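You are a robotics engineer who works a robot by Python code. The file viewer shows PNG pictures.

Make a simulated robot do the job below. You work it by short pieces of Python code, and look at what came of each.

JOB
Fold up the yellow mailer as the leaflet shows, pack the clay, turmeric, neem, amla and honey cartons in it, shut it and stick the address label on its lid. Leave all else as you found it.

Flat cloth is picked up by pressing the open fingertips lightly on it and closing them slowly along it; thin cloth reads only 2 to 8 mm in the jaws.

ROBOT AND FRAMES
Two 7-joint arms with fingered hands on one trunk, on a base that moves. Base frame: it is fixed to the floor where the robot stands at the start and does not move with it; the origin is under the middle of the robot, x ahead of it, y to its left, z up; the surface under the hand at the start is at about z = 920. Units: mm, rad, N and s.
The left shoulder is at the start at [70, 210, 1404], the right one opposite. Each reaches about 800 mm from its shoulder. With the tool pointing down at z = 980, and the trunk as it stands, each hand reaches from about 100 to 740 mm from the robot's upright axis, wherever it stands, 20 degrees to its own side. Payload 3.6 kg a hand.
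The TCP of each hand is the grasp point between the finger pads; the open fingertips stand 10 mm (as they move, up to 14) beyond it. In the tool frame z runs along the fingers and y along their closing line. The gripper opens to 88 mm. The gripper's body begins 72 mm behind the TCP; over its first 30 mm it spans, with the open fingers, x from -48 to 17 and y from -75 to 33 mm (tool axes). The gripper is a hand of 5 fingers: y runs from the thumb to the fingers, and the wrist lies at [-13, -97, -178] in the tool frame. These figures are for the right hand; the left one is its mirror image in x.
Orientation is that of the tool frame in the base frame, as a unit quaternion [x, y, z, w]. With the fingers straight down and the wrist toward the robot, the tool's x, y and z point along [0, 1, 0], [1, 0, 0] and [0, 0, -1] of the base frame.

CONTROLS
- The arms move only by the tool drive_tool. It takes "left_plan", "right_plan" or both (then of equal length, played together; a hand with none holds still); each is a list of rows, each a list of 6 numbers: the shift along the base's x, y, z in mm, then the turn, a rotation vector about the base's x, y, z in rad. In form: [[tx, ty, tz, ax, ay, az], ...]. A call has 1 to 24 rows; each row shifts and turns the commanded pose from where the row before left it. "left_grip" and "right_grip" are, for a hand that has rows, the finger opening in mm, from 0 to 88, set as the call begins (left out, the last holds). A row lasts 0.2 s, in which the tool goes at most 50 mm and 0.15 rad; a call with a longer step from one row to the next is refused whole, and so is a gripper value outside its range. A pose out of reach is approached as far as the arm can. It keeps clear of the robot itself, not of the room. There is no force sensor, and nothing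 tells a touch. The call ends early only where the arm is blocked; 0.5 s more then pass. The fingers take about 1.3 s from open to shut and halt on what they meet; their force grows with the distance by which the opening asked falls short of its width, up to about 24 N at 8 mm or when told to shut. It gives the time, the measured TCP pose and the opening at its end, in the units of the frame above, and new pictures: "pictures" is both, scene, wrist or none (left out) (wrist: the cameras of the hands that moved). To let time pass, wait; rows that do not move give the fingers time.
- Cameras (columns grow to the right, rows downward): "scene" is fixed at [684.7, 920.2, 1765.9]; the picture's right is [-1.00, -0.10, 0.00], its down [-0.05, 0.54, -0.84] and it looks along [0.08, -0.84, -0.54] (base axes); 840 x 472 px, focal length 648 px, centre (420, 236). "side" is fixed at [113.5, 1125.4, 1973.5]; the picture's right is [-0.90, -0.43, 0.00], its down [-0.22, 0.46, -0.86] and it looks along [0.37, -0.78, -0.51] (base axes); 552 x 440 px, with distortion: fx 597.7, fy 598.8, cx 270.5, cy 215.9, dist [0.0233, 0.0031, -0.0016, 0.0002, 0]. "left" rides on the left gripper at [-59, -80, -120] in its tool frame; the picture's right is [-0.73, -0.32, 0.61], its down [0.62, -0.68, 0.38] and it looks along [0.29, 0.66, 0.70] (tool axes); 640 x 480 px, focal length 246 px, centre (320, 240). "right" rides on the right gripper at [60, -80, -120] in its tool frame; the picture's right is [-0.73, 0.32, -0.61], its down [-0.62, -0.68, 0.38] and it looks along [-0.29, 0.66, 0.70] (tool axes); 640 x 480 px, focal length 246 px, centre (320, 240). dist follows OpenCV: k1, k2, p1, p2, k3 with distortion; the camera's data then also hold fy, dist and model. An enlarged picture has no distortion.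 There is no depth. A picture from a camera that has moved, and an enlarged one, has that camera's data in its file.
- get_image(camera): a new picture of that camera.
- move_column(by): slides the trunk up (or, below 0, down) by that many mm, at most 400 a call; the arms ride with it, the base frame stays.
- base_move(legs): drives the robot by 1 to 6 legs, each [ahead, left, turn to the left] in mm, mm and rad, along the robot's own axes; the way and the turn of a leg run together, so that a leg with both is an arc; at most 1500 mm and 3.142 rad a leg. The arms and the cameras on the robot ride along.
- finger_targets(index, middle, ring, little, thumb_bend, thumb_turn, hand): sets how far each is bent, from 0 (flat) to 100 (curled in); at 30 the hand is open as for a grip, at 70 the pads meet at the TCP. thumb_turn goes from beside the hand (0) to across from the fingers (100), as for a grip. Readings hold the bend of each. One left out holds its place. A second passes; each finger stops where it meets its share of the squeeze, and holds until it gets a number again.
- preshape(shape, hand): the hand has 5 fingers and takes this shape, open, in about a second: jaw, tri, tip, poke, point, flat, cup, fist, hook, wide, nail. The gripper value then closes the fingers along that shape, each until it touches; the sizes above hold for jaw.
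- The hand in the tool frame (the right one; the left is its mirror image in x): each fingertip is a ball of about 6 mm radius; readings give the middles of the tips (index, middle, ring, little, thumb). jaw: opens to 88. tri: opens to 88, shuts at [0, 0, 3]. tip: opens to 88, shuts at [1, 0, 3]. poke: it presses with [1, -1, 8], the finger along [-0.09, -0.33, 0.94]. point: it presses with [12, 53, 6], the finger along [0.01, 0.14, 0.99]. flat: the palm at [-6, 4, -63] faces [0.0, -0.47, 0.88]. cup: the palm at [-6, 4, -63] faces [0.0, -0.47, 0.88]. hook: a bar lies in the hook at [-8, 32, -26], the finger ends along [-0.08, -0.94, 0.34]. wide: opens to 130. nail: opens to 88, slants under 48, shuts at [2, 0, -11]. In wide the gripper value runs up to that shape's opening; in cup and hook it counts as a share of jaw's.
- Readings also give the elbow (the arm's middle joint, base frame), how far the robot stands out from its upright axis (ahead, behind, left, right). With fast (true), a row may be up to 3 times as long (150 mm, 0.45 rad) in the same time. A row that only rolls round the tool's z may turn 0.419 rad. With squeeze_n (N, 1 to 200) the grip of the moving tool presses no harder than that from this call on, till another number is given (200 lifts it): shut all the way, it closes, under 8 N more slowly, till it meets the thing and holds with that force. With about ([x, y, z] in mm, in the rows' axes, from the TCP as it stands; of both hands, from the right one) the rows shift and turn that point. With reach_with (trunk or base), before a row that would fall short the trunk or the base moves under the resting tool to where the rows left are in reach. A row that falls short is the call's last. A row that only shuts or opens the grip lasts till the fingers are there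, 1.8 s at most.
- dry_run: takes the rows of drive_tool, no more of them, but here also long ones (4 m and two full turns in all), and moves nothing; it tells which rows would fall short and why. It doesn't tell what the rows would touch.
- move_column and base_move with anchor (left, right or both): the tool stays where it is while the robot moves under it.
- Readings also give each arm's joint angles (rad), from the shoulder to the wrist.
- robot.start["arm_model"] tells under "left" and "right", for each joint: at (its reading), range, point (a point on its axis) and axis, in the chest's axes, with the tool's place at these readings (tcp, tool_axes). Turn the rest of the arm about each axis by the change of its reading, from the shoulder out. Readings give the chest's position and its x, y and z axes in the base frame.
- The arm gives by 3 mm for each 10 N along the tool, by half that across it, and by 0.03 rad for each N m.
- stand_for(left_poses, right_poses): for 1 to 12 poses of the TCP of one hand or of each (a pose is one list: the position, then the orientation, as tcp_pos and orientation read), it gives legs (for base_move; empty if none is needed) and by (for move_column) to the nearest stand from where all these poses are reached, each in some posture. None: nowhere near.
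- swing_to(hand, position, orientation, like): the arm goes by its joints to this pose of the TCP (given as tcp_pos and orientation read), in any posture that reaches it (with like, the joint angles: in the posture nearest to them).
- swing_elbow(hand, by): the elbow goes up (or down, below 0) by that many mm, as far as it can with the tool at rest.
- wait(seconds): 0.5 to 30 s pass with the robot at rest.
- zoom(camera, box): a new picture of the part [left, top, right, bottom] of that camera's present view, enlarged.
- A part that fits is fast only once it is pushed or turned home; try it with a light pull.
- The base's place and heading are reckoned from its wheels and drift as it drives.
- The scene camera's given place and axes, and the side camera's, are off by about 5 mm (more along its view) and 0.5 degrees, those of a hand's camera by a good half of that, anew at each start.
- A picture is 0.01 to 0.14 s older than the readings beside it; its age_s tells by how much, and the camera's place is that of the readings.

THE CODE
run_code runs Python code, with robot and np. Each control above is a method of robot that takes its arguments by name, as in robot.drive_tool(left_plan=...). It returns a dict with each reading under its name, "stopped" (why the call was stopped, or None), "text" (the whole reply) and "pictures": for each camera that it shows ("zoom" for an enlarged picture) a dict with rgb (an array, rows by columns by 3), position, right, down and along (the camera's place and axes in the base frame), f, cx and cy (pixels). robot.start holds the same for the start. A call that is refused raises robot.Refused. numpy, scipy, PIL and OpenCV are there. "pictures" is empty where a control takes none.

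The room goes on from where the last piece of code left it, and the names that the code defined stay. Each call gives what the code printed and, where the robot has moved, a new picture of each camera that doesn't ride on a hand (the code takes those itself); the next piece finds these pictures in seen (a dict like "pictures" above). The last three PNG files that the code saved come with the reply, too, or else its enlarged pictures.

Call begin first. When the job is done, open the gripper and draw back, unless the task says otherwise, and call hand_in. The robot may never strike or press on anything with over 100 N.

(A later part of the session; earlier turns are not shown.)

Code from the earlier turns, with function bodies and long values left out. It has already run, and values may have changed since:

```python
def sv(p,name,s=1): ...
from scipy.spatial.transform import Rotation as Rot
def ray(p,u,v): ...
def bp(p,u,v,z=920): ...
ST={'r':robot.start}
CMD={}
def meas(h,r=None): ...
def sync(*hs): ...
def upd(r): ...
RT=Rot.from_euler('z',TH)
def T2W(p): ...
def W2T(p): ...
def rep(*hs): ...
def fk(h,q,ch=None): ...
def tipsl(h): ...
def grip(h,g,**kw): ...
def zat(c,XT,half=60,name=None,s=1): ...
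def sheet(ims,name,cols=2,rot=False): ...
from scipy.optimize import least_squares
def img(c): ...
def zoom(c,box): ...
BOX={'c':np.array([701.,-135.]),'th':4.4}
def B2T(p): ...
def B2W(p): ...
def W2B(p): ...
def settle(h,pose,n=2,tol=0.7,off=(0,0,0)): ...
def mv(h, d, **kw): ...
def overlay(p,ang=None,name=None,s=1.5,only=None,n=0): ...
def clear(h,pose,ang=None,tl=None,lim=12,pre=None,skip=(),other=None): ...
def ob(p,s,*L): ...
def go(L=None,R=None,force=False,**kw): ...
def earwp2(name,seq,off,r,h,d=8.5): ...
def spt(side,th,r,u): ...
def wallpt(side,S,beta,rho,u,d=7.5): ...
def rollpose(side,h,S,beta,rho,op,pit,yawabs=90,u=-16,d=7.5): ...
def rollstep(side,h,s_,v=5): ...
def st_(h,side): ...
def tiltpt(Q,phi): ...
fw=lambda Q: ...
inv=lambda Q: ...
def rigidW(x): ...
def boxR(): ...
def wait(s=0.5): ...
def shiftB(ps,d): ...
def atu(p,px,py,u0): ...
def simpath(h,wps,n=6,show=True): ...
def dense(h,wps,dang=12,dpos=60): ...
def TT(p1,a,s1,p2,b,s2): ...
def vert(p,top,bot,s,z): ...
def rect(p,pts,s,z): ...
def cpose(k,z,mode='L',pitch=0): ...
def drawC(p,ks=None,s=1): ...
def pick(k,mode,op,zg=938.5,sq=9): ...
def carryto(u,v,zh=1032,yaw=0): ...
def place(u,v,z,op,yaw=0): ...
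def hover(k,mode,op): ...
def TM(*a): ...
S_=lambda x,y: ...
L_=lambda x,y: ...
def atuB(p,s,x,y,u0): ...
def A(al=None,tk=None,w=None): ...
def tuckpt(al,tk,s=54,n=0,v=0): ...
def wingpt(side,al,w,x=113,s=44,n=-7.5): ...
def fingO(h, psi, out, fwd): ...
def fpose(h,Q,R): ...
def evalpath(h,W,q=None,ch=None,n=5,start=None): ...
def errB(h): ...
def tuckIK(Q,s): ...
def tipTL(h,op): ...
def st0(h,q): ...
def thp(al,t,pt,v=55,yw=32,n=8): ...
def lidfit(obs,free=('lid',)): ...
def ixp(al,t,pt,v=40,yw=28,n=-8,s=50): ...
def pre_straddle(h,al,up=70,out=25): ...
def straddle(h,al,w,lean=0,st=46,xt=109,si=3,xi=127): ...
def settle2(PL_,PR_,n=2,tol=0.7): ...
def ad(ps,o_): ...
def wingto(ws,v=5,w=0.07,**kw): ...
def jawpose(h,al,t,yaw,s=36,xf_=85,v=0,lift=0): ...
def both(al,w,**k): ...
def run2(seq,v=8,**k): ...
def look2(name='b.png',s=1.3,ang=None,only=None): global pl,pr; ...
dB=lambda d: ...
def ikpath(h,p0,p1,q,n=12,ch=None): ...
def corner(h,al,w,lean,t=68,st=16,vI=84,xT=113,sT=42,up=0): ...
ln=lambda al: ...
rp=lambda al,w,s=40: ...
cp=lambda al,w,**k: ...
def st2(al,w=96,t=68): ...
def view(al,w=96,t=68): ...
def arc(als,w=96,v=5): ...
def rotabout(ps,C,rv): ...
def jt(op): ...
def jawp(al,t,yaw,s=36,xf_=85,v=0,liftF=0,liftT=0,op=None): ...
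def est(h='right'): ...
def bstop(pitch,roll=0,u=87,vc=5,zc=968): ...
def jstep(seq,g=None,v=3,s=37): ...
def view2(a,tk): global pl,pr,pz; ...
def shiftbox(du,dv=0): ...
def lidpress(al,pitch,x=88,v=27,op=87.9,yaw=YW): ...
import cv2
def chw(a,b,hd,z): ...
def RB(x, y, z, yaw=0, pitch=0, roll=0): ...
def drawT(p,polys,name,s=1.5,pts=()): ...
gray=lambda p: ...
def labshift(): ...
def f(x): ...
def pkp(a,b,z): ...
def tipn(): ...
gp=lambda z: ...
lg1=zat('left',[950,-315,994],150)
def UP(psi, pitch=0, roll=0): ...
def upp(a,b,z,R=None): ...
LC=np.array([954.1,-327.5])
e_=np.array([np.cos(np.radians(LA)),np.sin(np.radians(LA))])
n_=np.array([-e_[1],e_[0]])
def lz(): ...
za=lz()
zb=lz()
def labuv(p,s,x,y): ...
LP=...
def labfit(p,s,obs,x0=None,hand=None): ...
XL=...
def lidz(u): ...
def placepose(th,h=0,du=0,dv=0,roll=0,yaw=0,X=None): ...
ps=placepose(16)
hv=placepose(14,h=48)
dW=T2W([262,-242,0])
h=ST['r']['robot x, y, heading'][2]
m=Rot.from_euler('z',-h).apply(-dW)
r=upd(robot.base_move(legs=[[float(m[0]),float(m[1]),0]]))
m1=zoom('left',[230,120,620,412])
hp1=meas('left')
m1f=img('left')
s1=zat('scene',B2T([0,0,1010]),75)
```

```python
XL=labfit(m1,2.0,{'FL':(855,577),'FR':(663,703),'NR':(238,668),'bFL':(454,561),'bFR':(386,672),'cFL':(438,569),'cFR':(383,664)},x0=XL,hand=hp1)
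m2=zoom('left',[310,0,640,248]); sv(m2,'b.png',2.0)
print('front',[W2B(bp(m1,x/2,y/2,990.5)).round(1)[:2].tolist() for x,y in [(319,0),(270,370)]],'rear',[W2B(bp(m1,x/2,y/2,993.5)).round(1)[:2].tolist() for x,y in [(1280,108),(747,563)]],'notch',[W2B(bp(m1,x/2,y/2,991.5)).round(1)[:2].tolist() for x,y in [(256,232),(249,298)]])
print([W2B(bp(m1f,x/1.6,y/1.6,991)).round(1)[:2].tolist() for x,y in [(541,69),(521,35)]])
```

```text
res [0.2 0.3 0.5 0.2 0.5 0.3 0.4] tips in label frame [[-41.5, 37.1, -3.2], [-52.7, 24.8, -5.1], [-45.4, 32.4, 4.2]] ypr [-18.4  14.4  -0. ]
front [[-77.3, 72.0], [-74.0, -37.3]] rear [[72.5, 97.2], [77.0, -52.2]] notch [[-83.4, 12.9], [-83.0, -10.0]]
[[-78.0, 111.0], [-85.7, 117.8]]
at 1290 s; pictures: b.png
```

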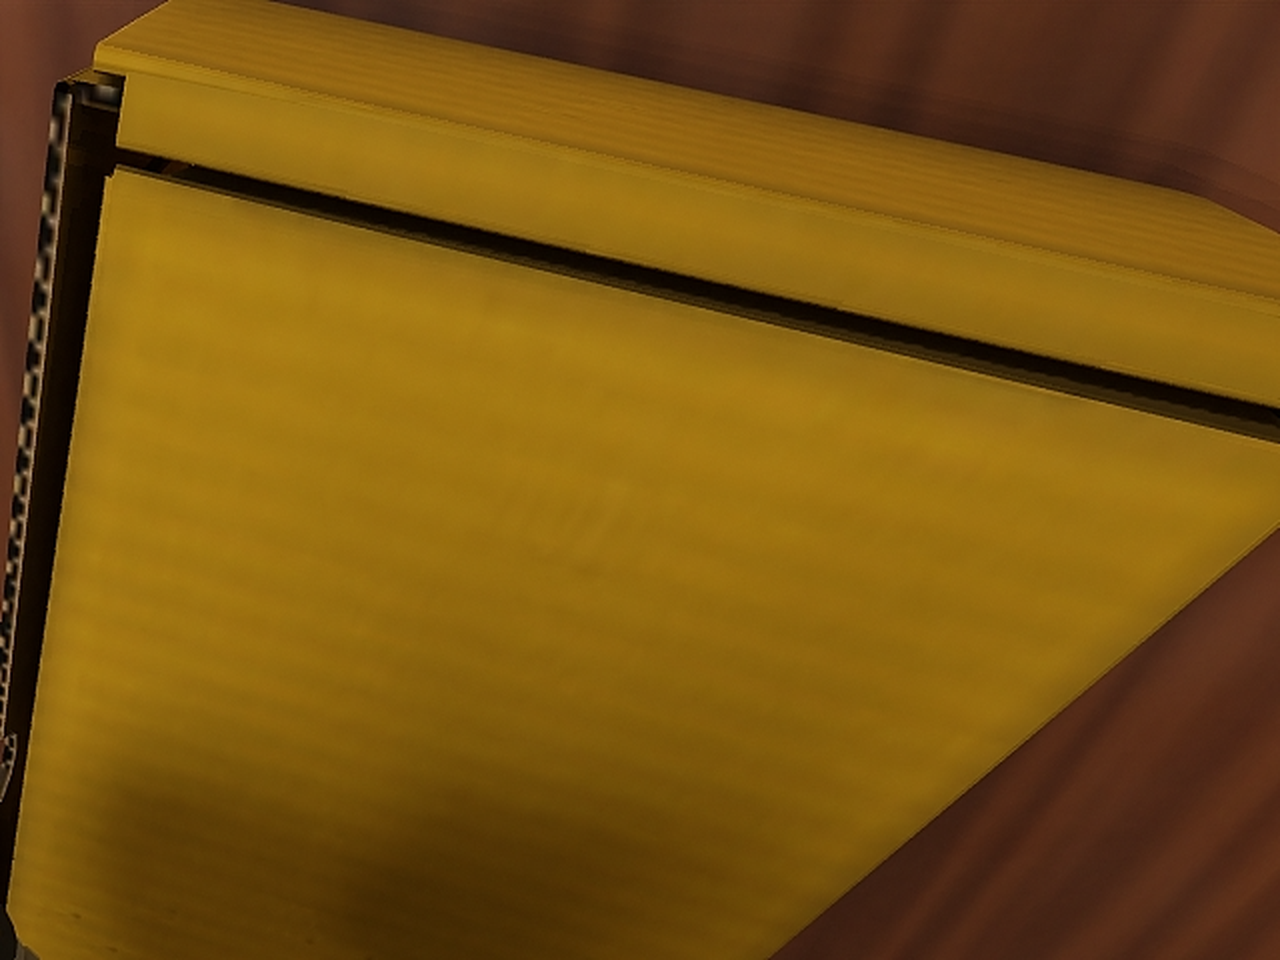

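```python
BOX0=dict(BOX); shiftbox(-2.9,4.3); BOX['th']=BOX['th']+1.7
pp=placepose(16,h=8,du=1.5); print(clear('left',placepose(16,h=0,du=1.5),lim=25))
go(L=pp,v=12,quiet=True); settle('left',pp); oL=CMD['left'][0]-pp[0]; rep('left')
def drawB(p,polys,name,s=1.5):
    return drawT(p,[[tuple(B2T(q)) for q in pl_] for pl_ in polys],name,s)
TG=[(1.5+s1*57.15,-19.5+s2*38.1,lidz(1.5+s1*57.15)) for s1,s2 in [(1,1),(1,-1),(-1,-1),(-1,1)]]
LIDP=[(79.5,108.5,994),(79.5,-108.5,994),(-73.5,-108.5,990.5),(-73.5,108.5,990.5)]
m1=zoom('left',[270,150,570,375]); hp1=meas('left'); drawB(m1,[TG,LIDP],'b.png',2.0)
s1=zat('scene',B2T([0,0,1000]),75); sv(s1,'a.png',1.5)
s2=zat('side',B2T([0,-20,1000]),50); sv(s2,'c.png',1.8)
```

```text
F:idx1=13 lid:idx1=11 tuck:idx1=11
L t1292 T [ 582.5  -13.6 1034.4] err [ 1.7 -0.2 -0. ] rot [ 0.1 -0.1  0.2] g 0.1 elbT [ 438.  181. 1438.] q [-0.3   2.09 -0.96  1.77 -2.21 -0.61  1.46]
at 1292 s; pictures: scene, side, b.png, a.png, c.png
```

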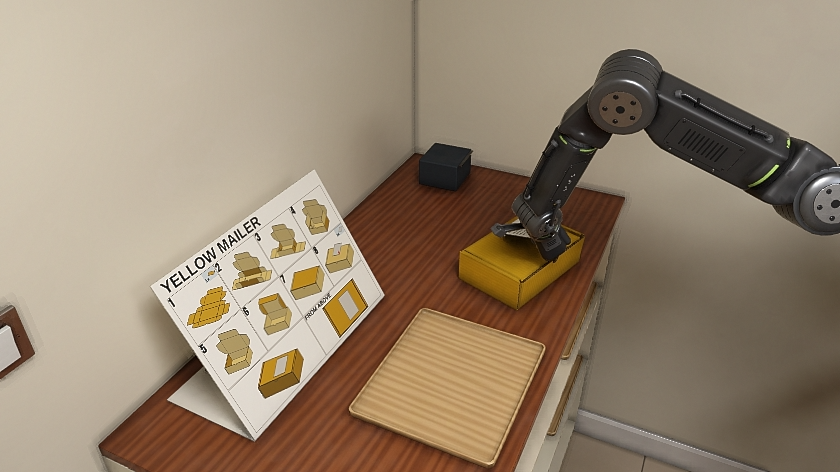

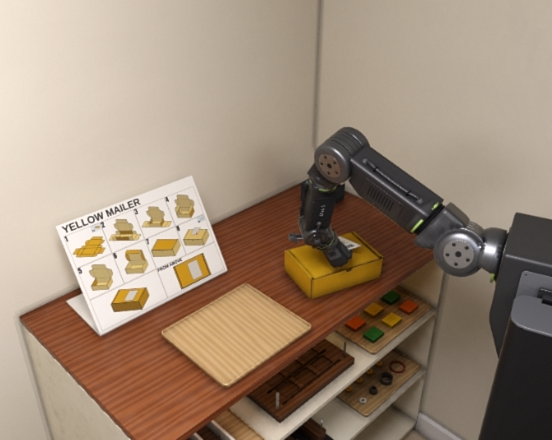

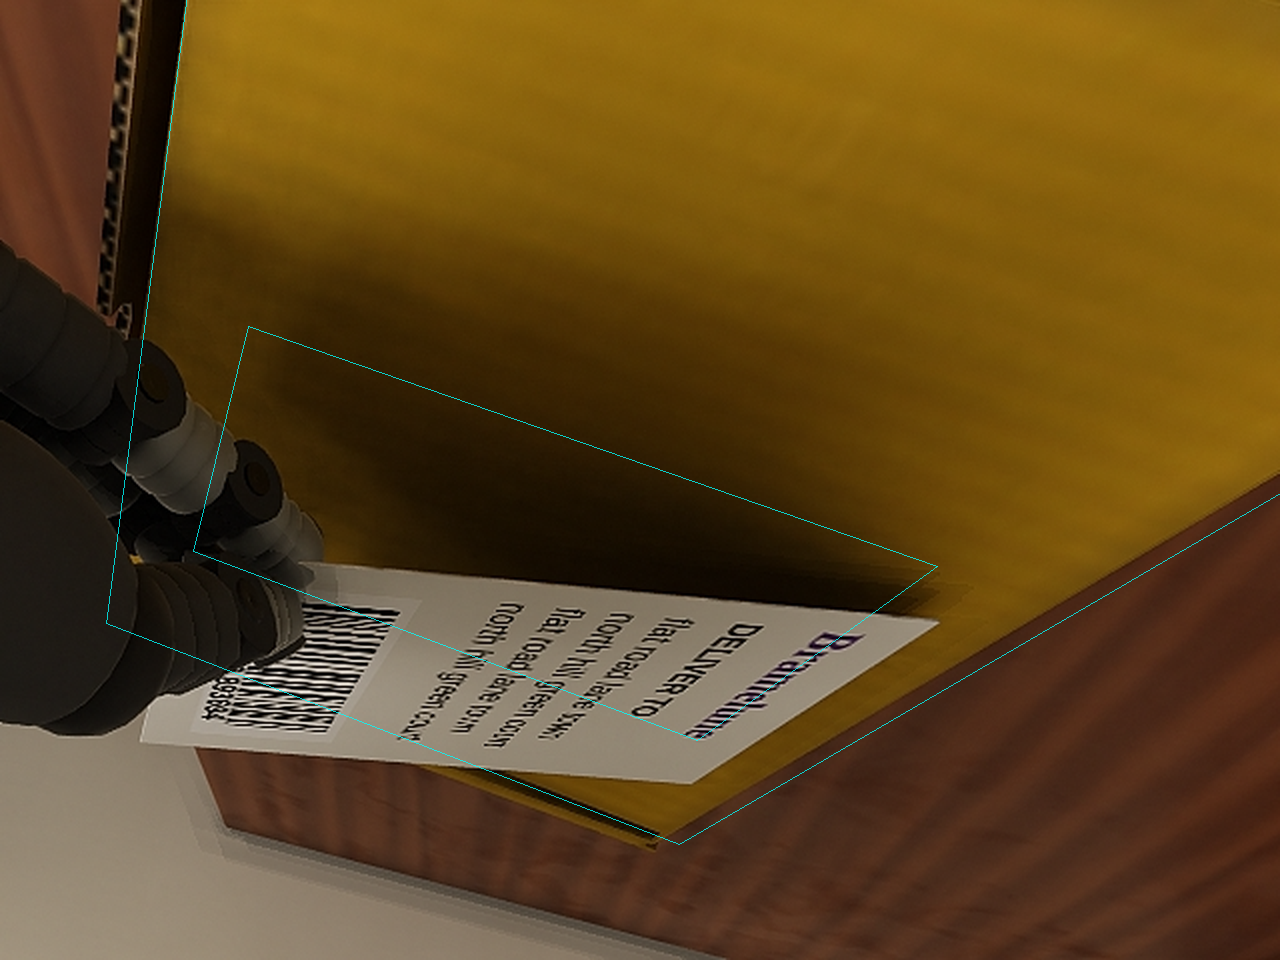

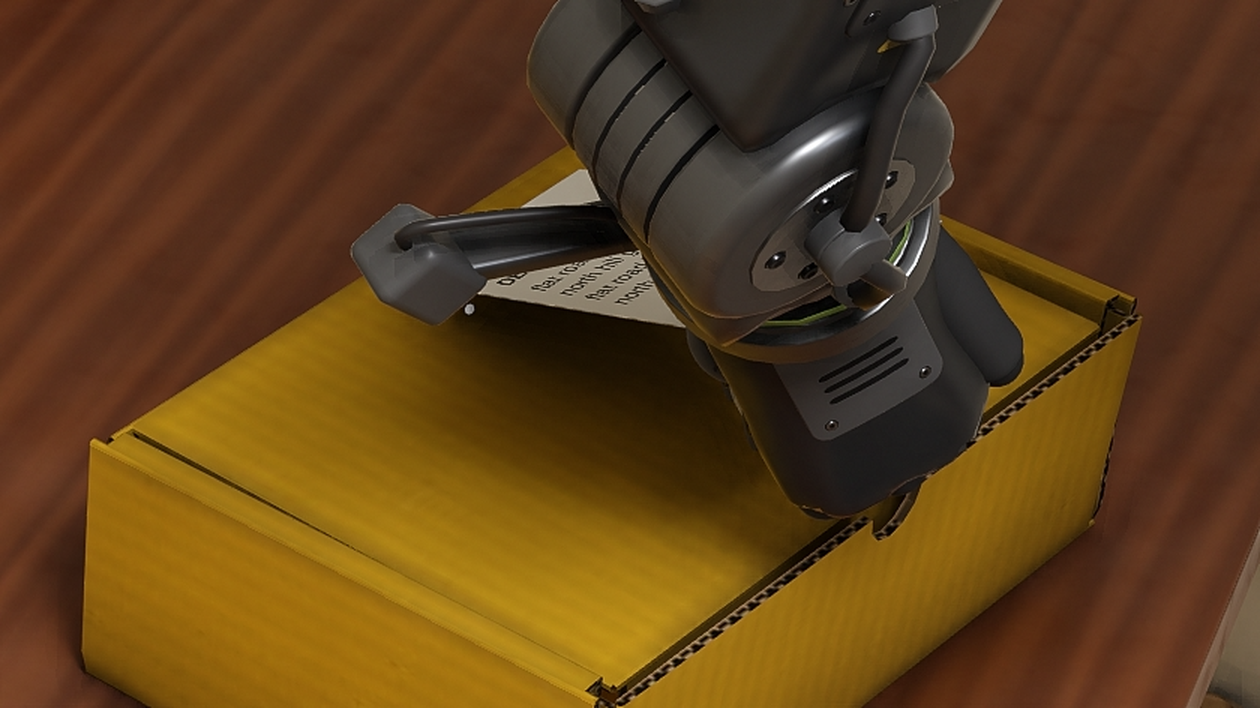

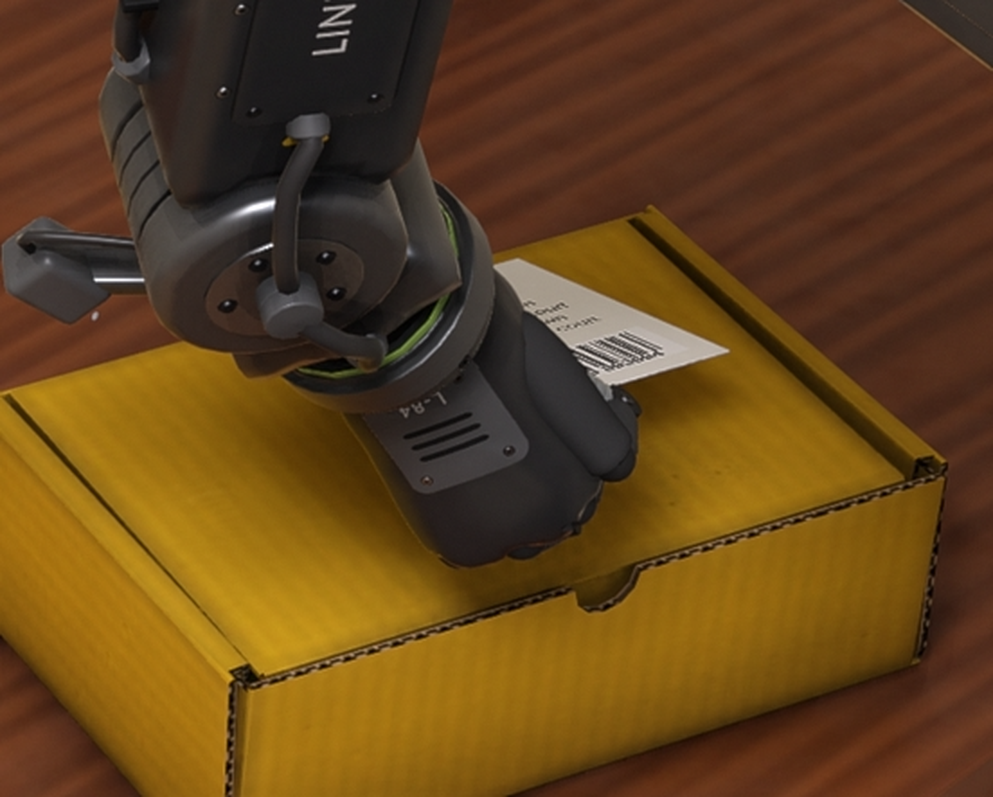

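```python
XL=labfit(m1,2.0,{'FL':(939,622),'FR':(692,783),'NR':(141,741),'bFL':(421,600),'bFR':(335,744),'cFL':(400,611),'cFR':(330,733)},x0=XL,hand=hp1)
def labB(X=None):
    X=XL if X is None else X; hp=meas('left'); return W2B(hp[0]+hp[1].apply(X[:3]+Rot.from_rotvec(X[3:]).apply([[*LP[k],0] for k in ('FL','FR','NR','NL')]))).round(1)
print(labB())
pp=placepose(16,h=-1.5,du=0.5); go(L=ad(pp,oL),v=3); print(labB())
m1=zoom('left',[270,150,570,375]); hp1=meas('left'); drawB(m1,[TG,LIDP],'b.png',2.0)
s2=zat('side',B2T([0,-20,1000]),50); sv(s2,'c.png',1.8)
```

```text
res [0.1 0.3 0.5 0.1 0.8 0.3 0.3] tips in label frame [[-40.3, 38.3, -2.1], [-51.4, 26.0, -4.0], [-44.2, 33.6, 5.2]] ypr [-16.8  16.    0.2]
[[  57.9   18.  1003.5]
 [  58.3  -58.2 1003.2]
 [ -51.6  -58.8 1034.7]
 [ -52.    17.4 1035. ]]
L t1294 T [ 582.8  -13.7 1025.1] err [ 1.2 -1.3 -0.5] rot [ 0.2 -0.1  0.3] g 0.1 elbT [ 441.  184. 1433.] q [-0.31  2.07 -0.95  1.75 -2.22 -0.6   1.45]
[[  58.3   18.1  994.2]
 [  58.6  -58.1  993.9]
 [ -51.3  -58.8 1025.4]
 [ -51.6   17.4 1025.7]]
at 1294 s; pictures: scene, side, b.png, c.png
```

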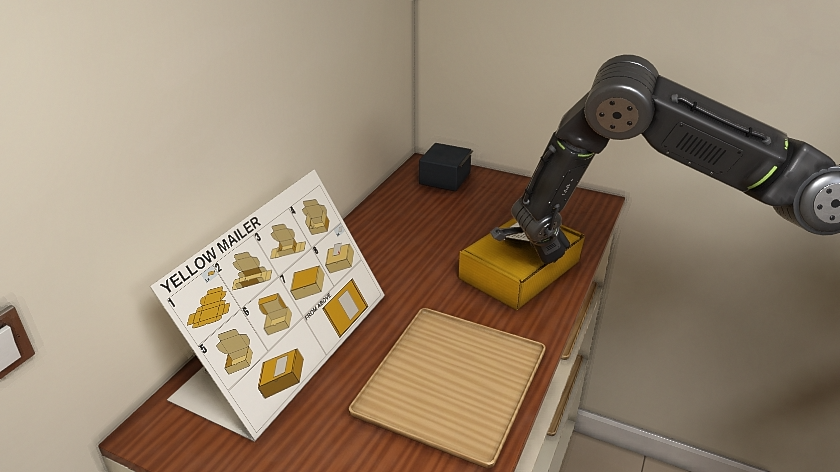

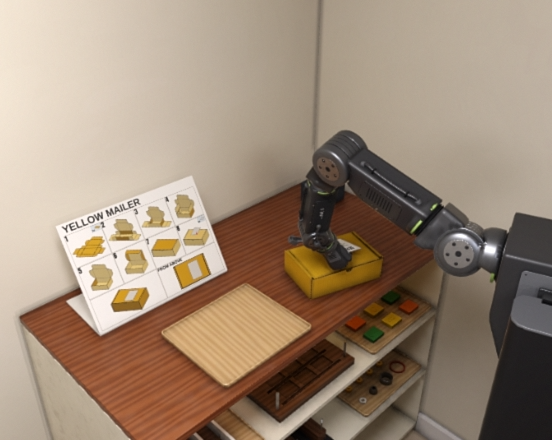

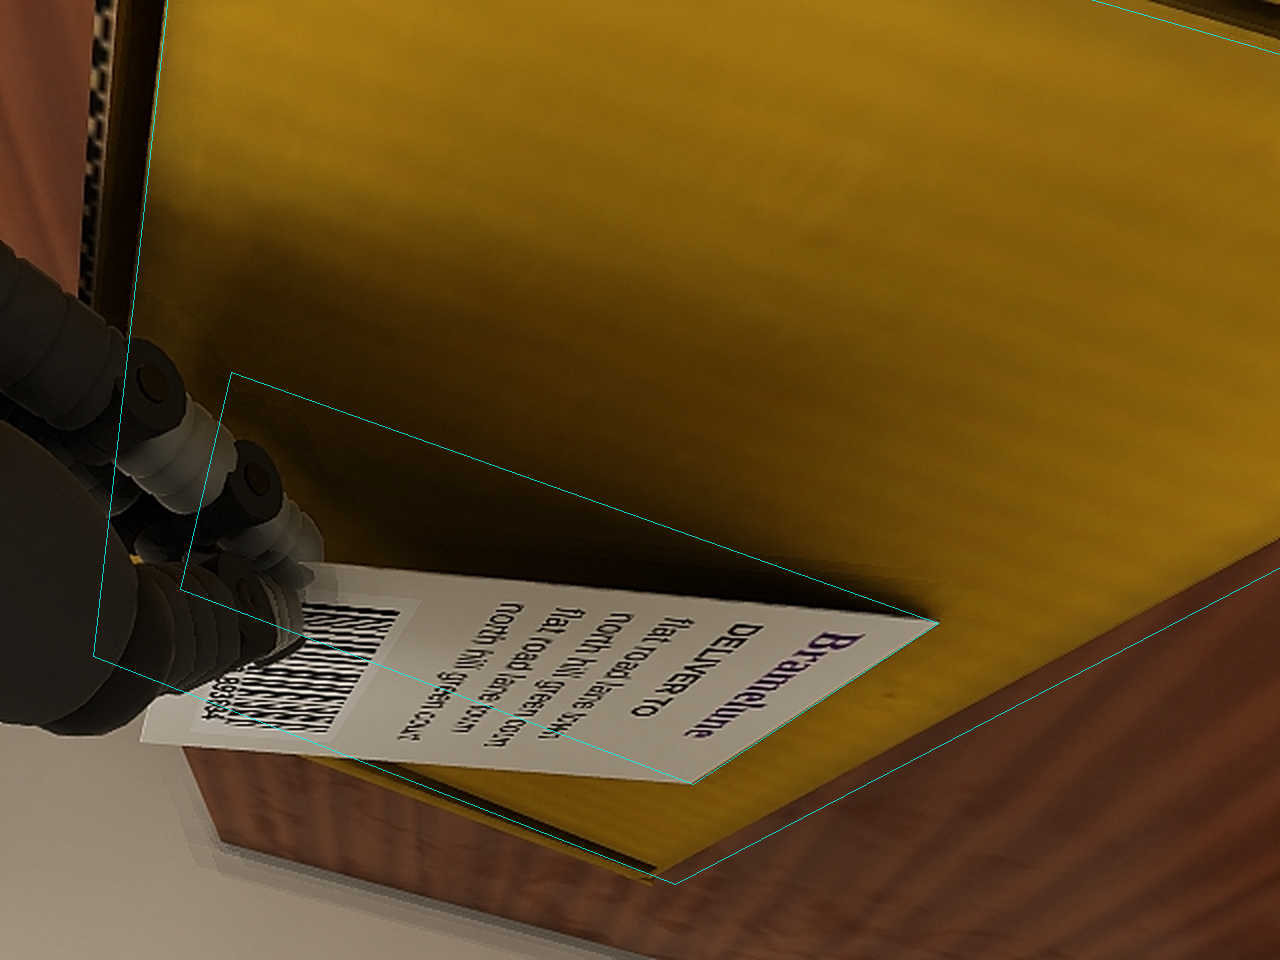

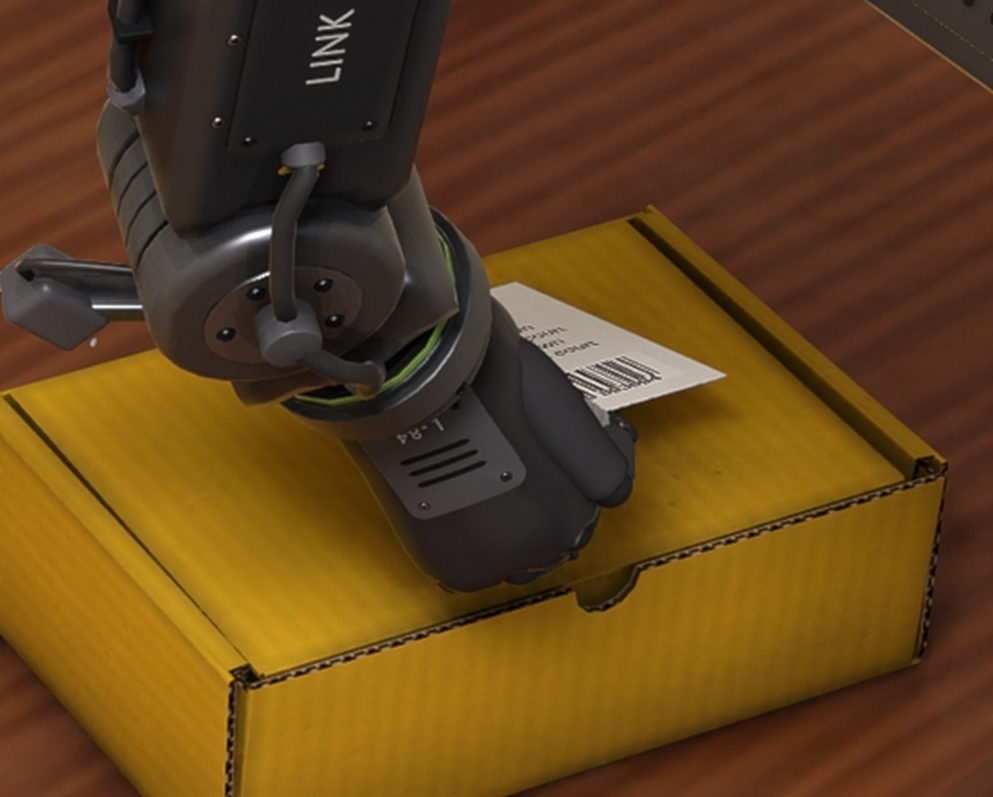

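```python
mv('left',[-0.8,0,-3.2],v=2); print(labB())
m1=zoom('left',[270,150,570,375]); hp1=meas('left'); drawB(m1,[TG,LIDP],'b.png',2.0)
s2=zat('side',B2T([0,-20,1000]),50); sv(s2,'c.png',2.4)
```

```text
L t1294 T [ 581.8  -13.3 1022.6] err [ 1.  -1.2  0.2] rot [ 0.2 -0.1  0.3] g 0.1 elbT [ 441.  185. 1429.] q [-0.31  2.06 -0.95  1.75 -2.22 -0.6   1.44]
[[  57.2   18.1  991.7]
 [  57.6  -58.1  991.4]
 [ -52.3  -58.7 1022.9]
 [ -52.7   17.5 1023.2]]
at 1294 s; pictures: scene, side, b.png, c.png
```

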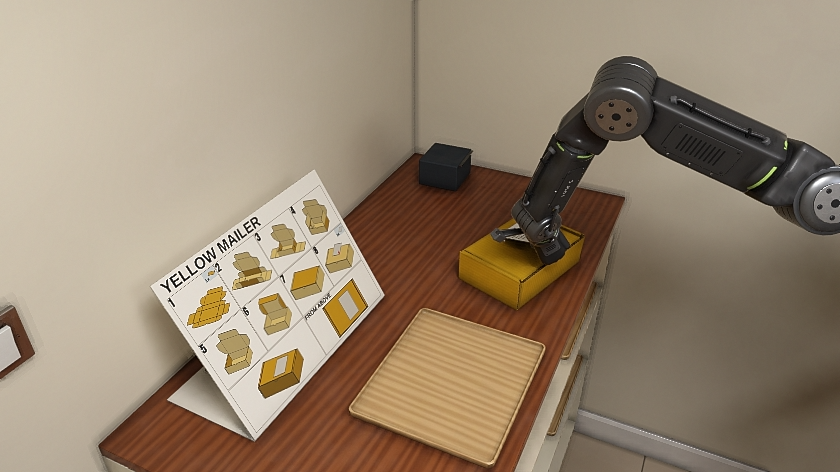

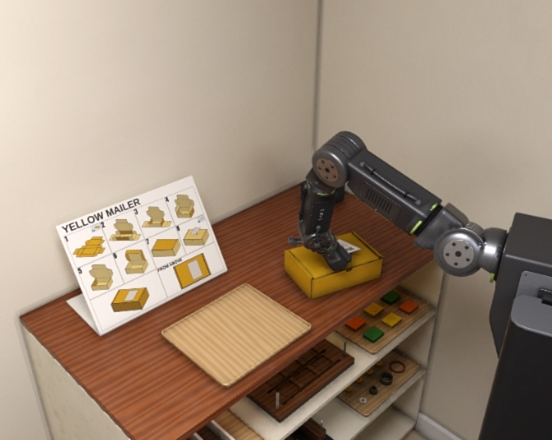

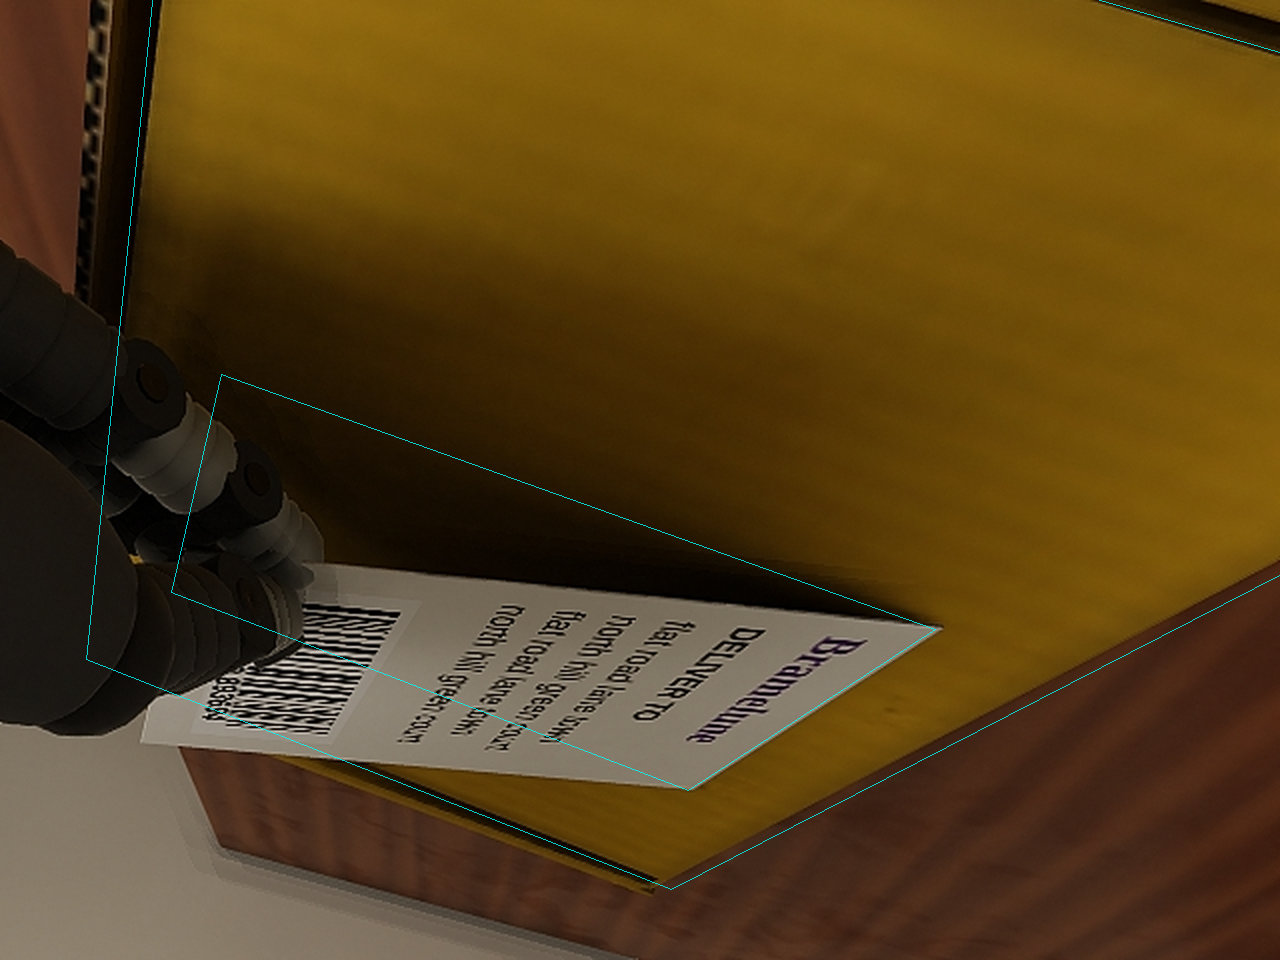

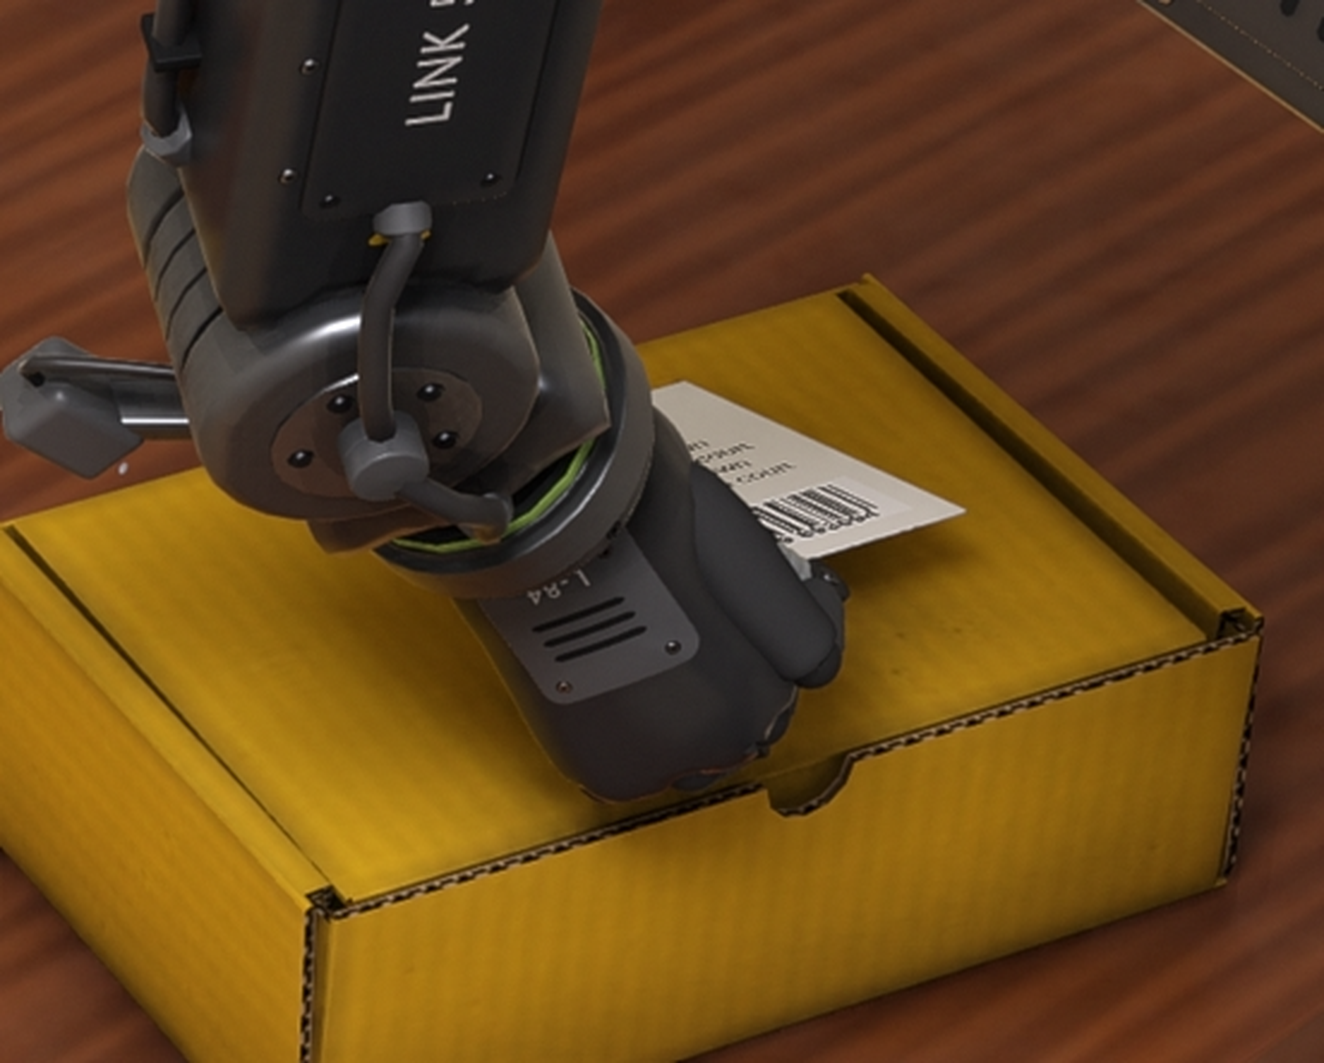

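```python
Hs=cv2.getPerspectiveTransform(np.float32([(12,527),(838,293),(1208,643),(345,898)]),np.float32([(79.5,108.5),(79.5,-108.5),(-73.5,-108.5),(-73.5,108.5)]))
def sideuv(*P_): return cv2.perspectiveTransform(np.float32([P_]),Hs)[0].round(1)
print(sideuv((686,381)))
r=grip('left',10); wait(0.5); print(tipsl('left')[[0,1,4]].round(1).tolist()); rep('left')
m1=zoom('left',[270,150,570,375]); hp1=meas('left'); drawB(m1,[TG,LIDP],'b.png',2.0)
s2=zat('side',B2T([0,-20,1000]),50); sv(s2,'c.png',2.4)
```

```text
[[ 63.7 -58.4]]
[[-7.5, 10.0, 2.9], [5.8, 10.6, 2.4], [0.2, -10.6, 3.2]]
L t1296 T [ 581.7  -13.4 1022.7] err [ 0.8 -1.2  0.3] rot [ 0.2 -0.1  0.3] g 9.0 elbT [ 441.  185. 1429.] q [-0.31  2.06 -0.95  1.75 -2.22 -0.6   1.44]
at 1296 s; pictures: scene, side, b.png, c.png
```

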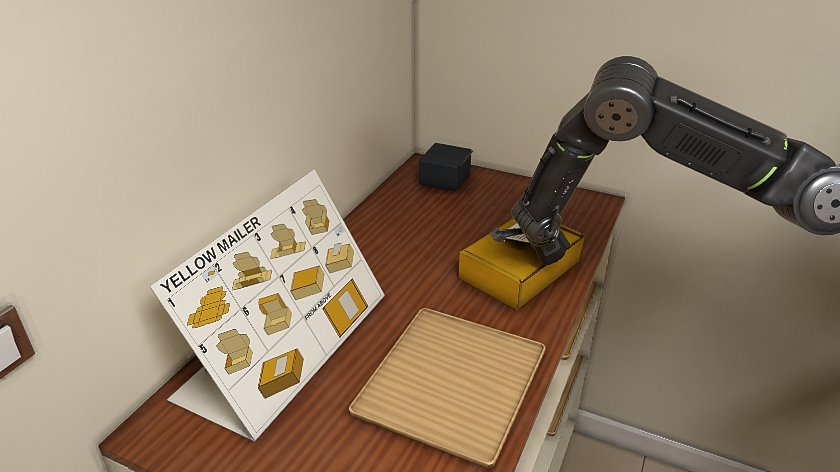

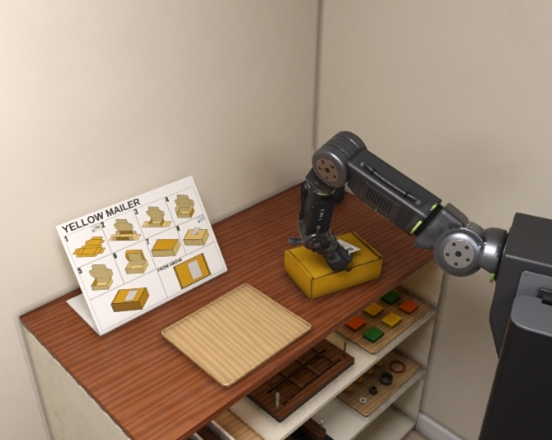

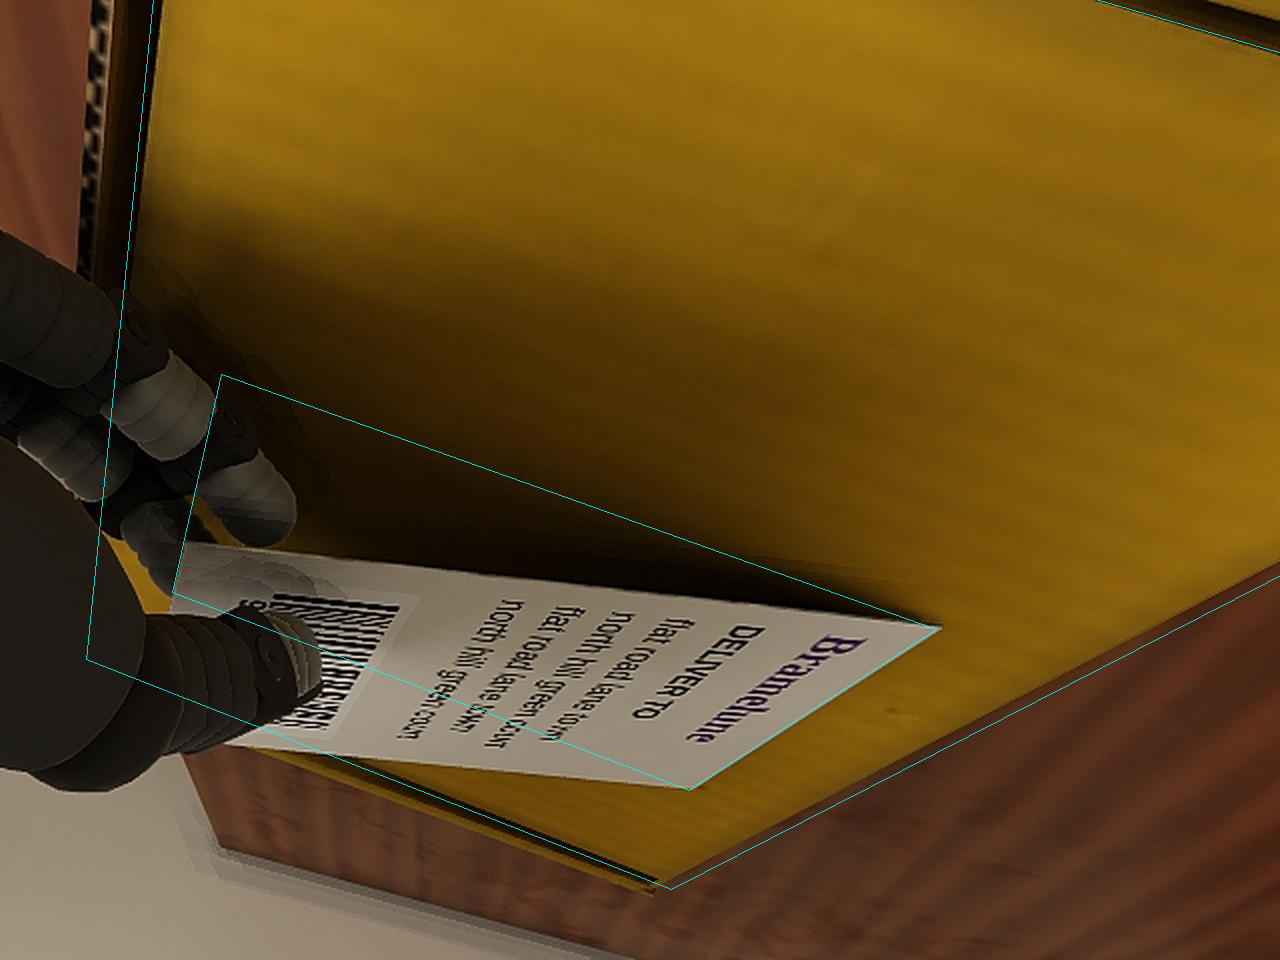

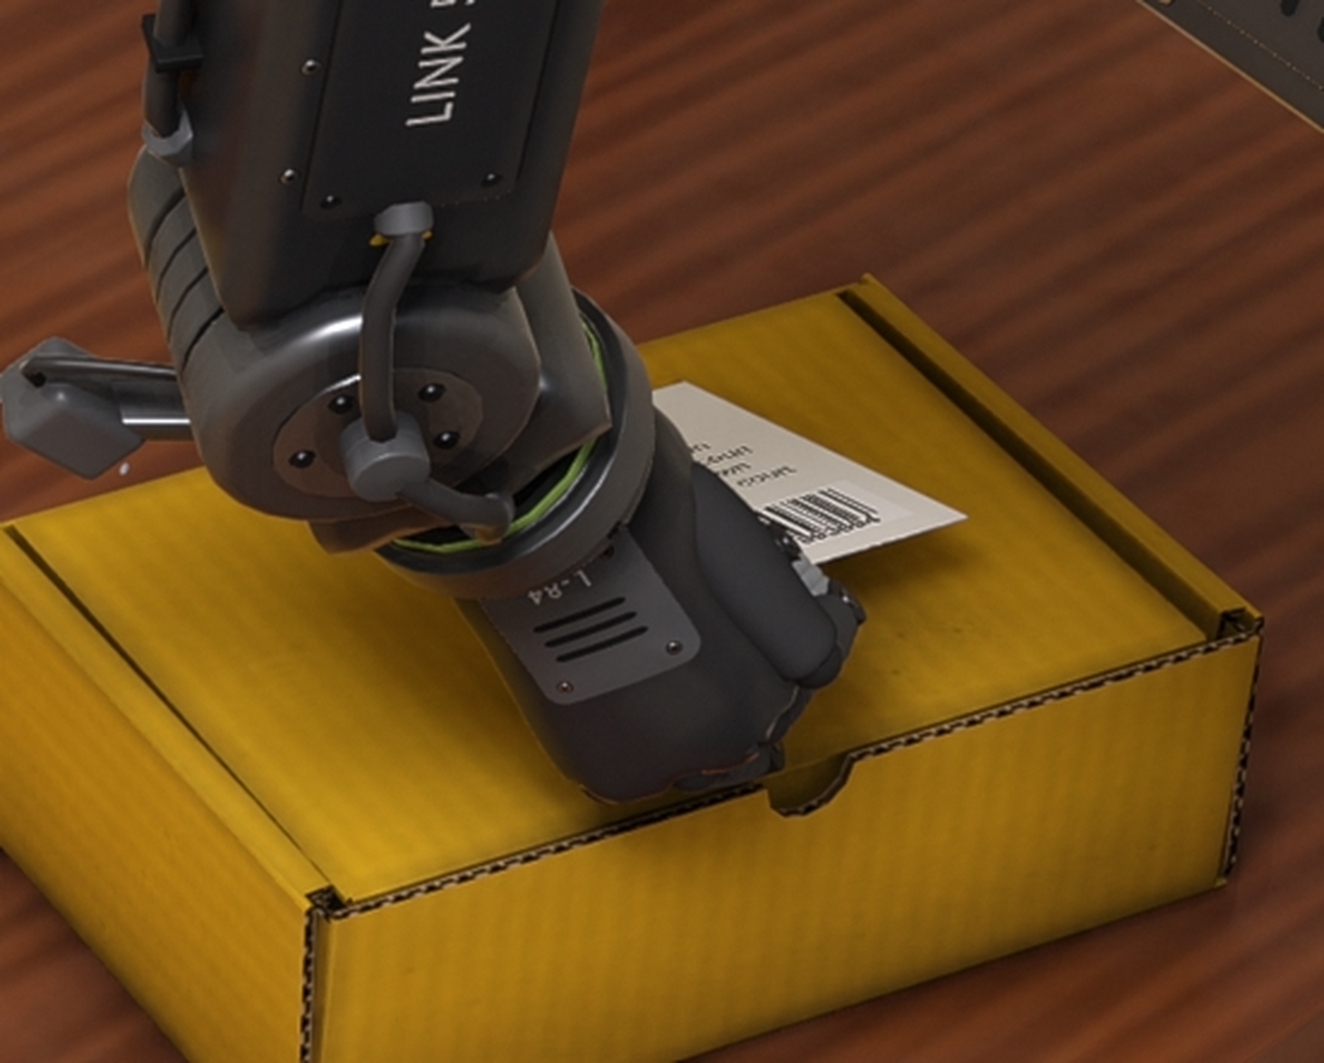

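```python
def chkpics():
    global m1,s2
    m1=zoom('left',[270,150,570,375]); drawB(m1,[TG,LIDP],'b.png',2.0)
    s2=zat('side',B2T([0,-20,1000]),50); sv(s2,'c.png',2.4)
p0=meas('left')[0]; mv('left',[-4.5,0,0.5],v=2.5,quiet=True); print((W2B(meas('left')[0])-W2B(p0)).round(1)); chkpics()
```

```text
[-3.8  0.  -0.7]
at 1297 s; pictures: scene, side, b.png, c.png
```

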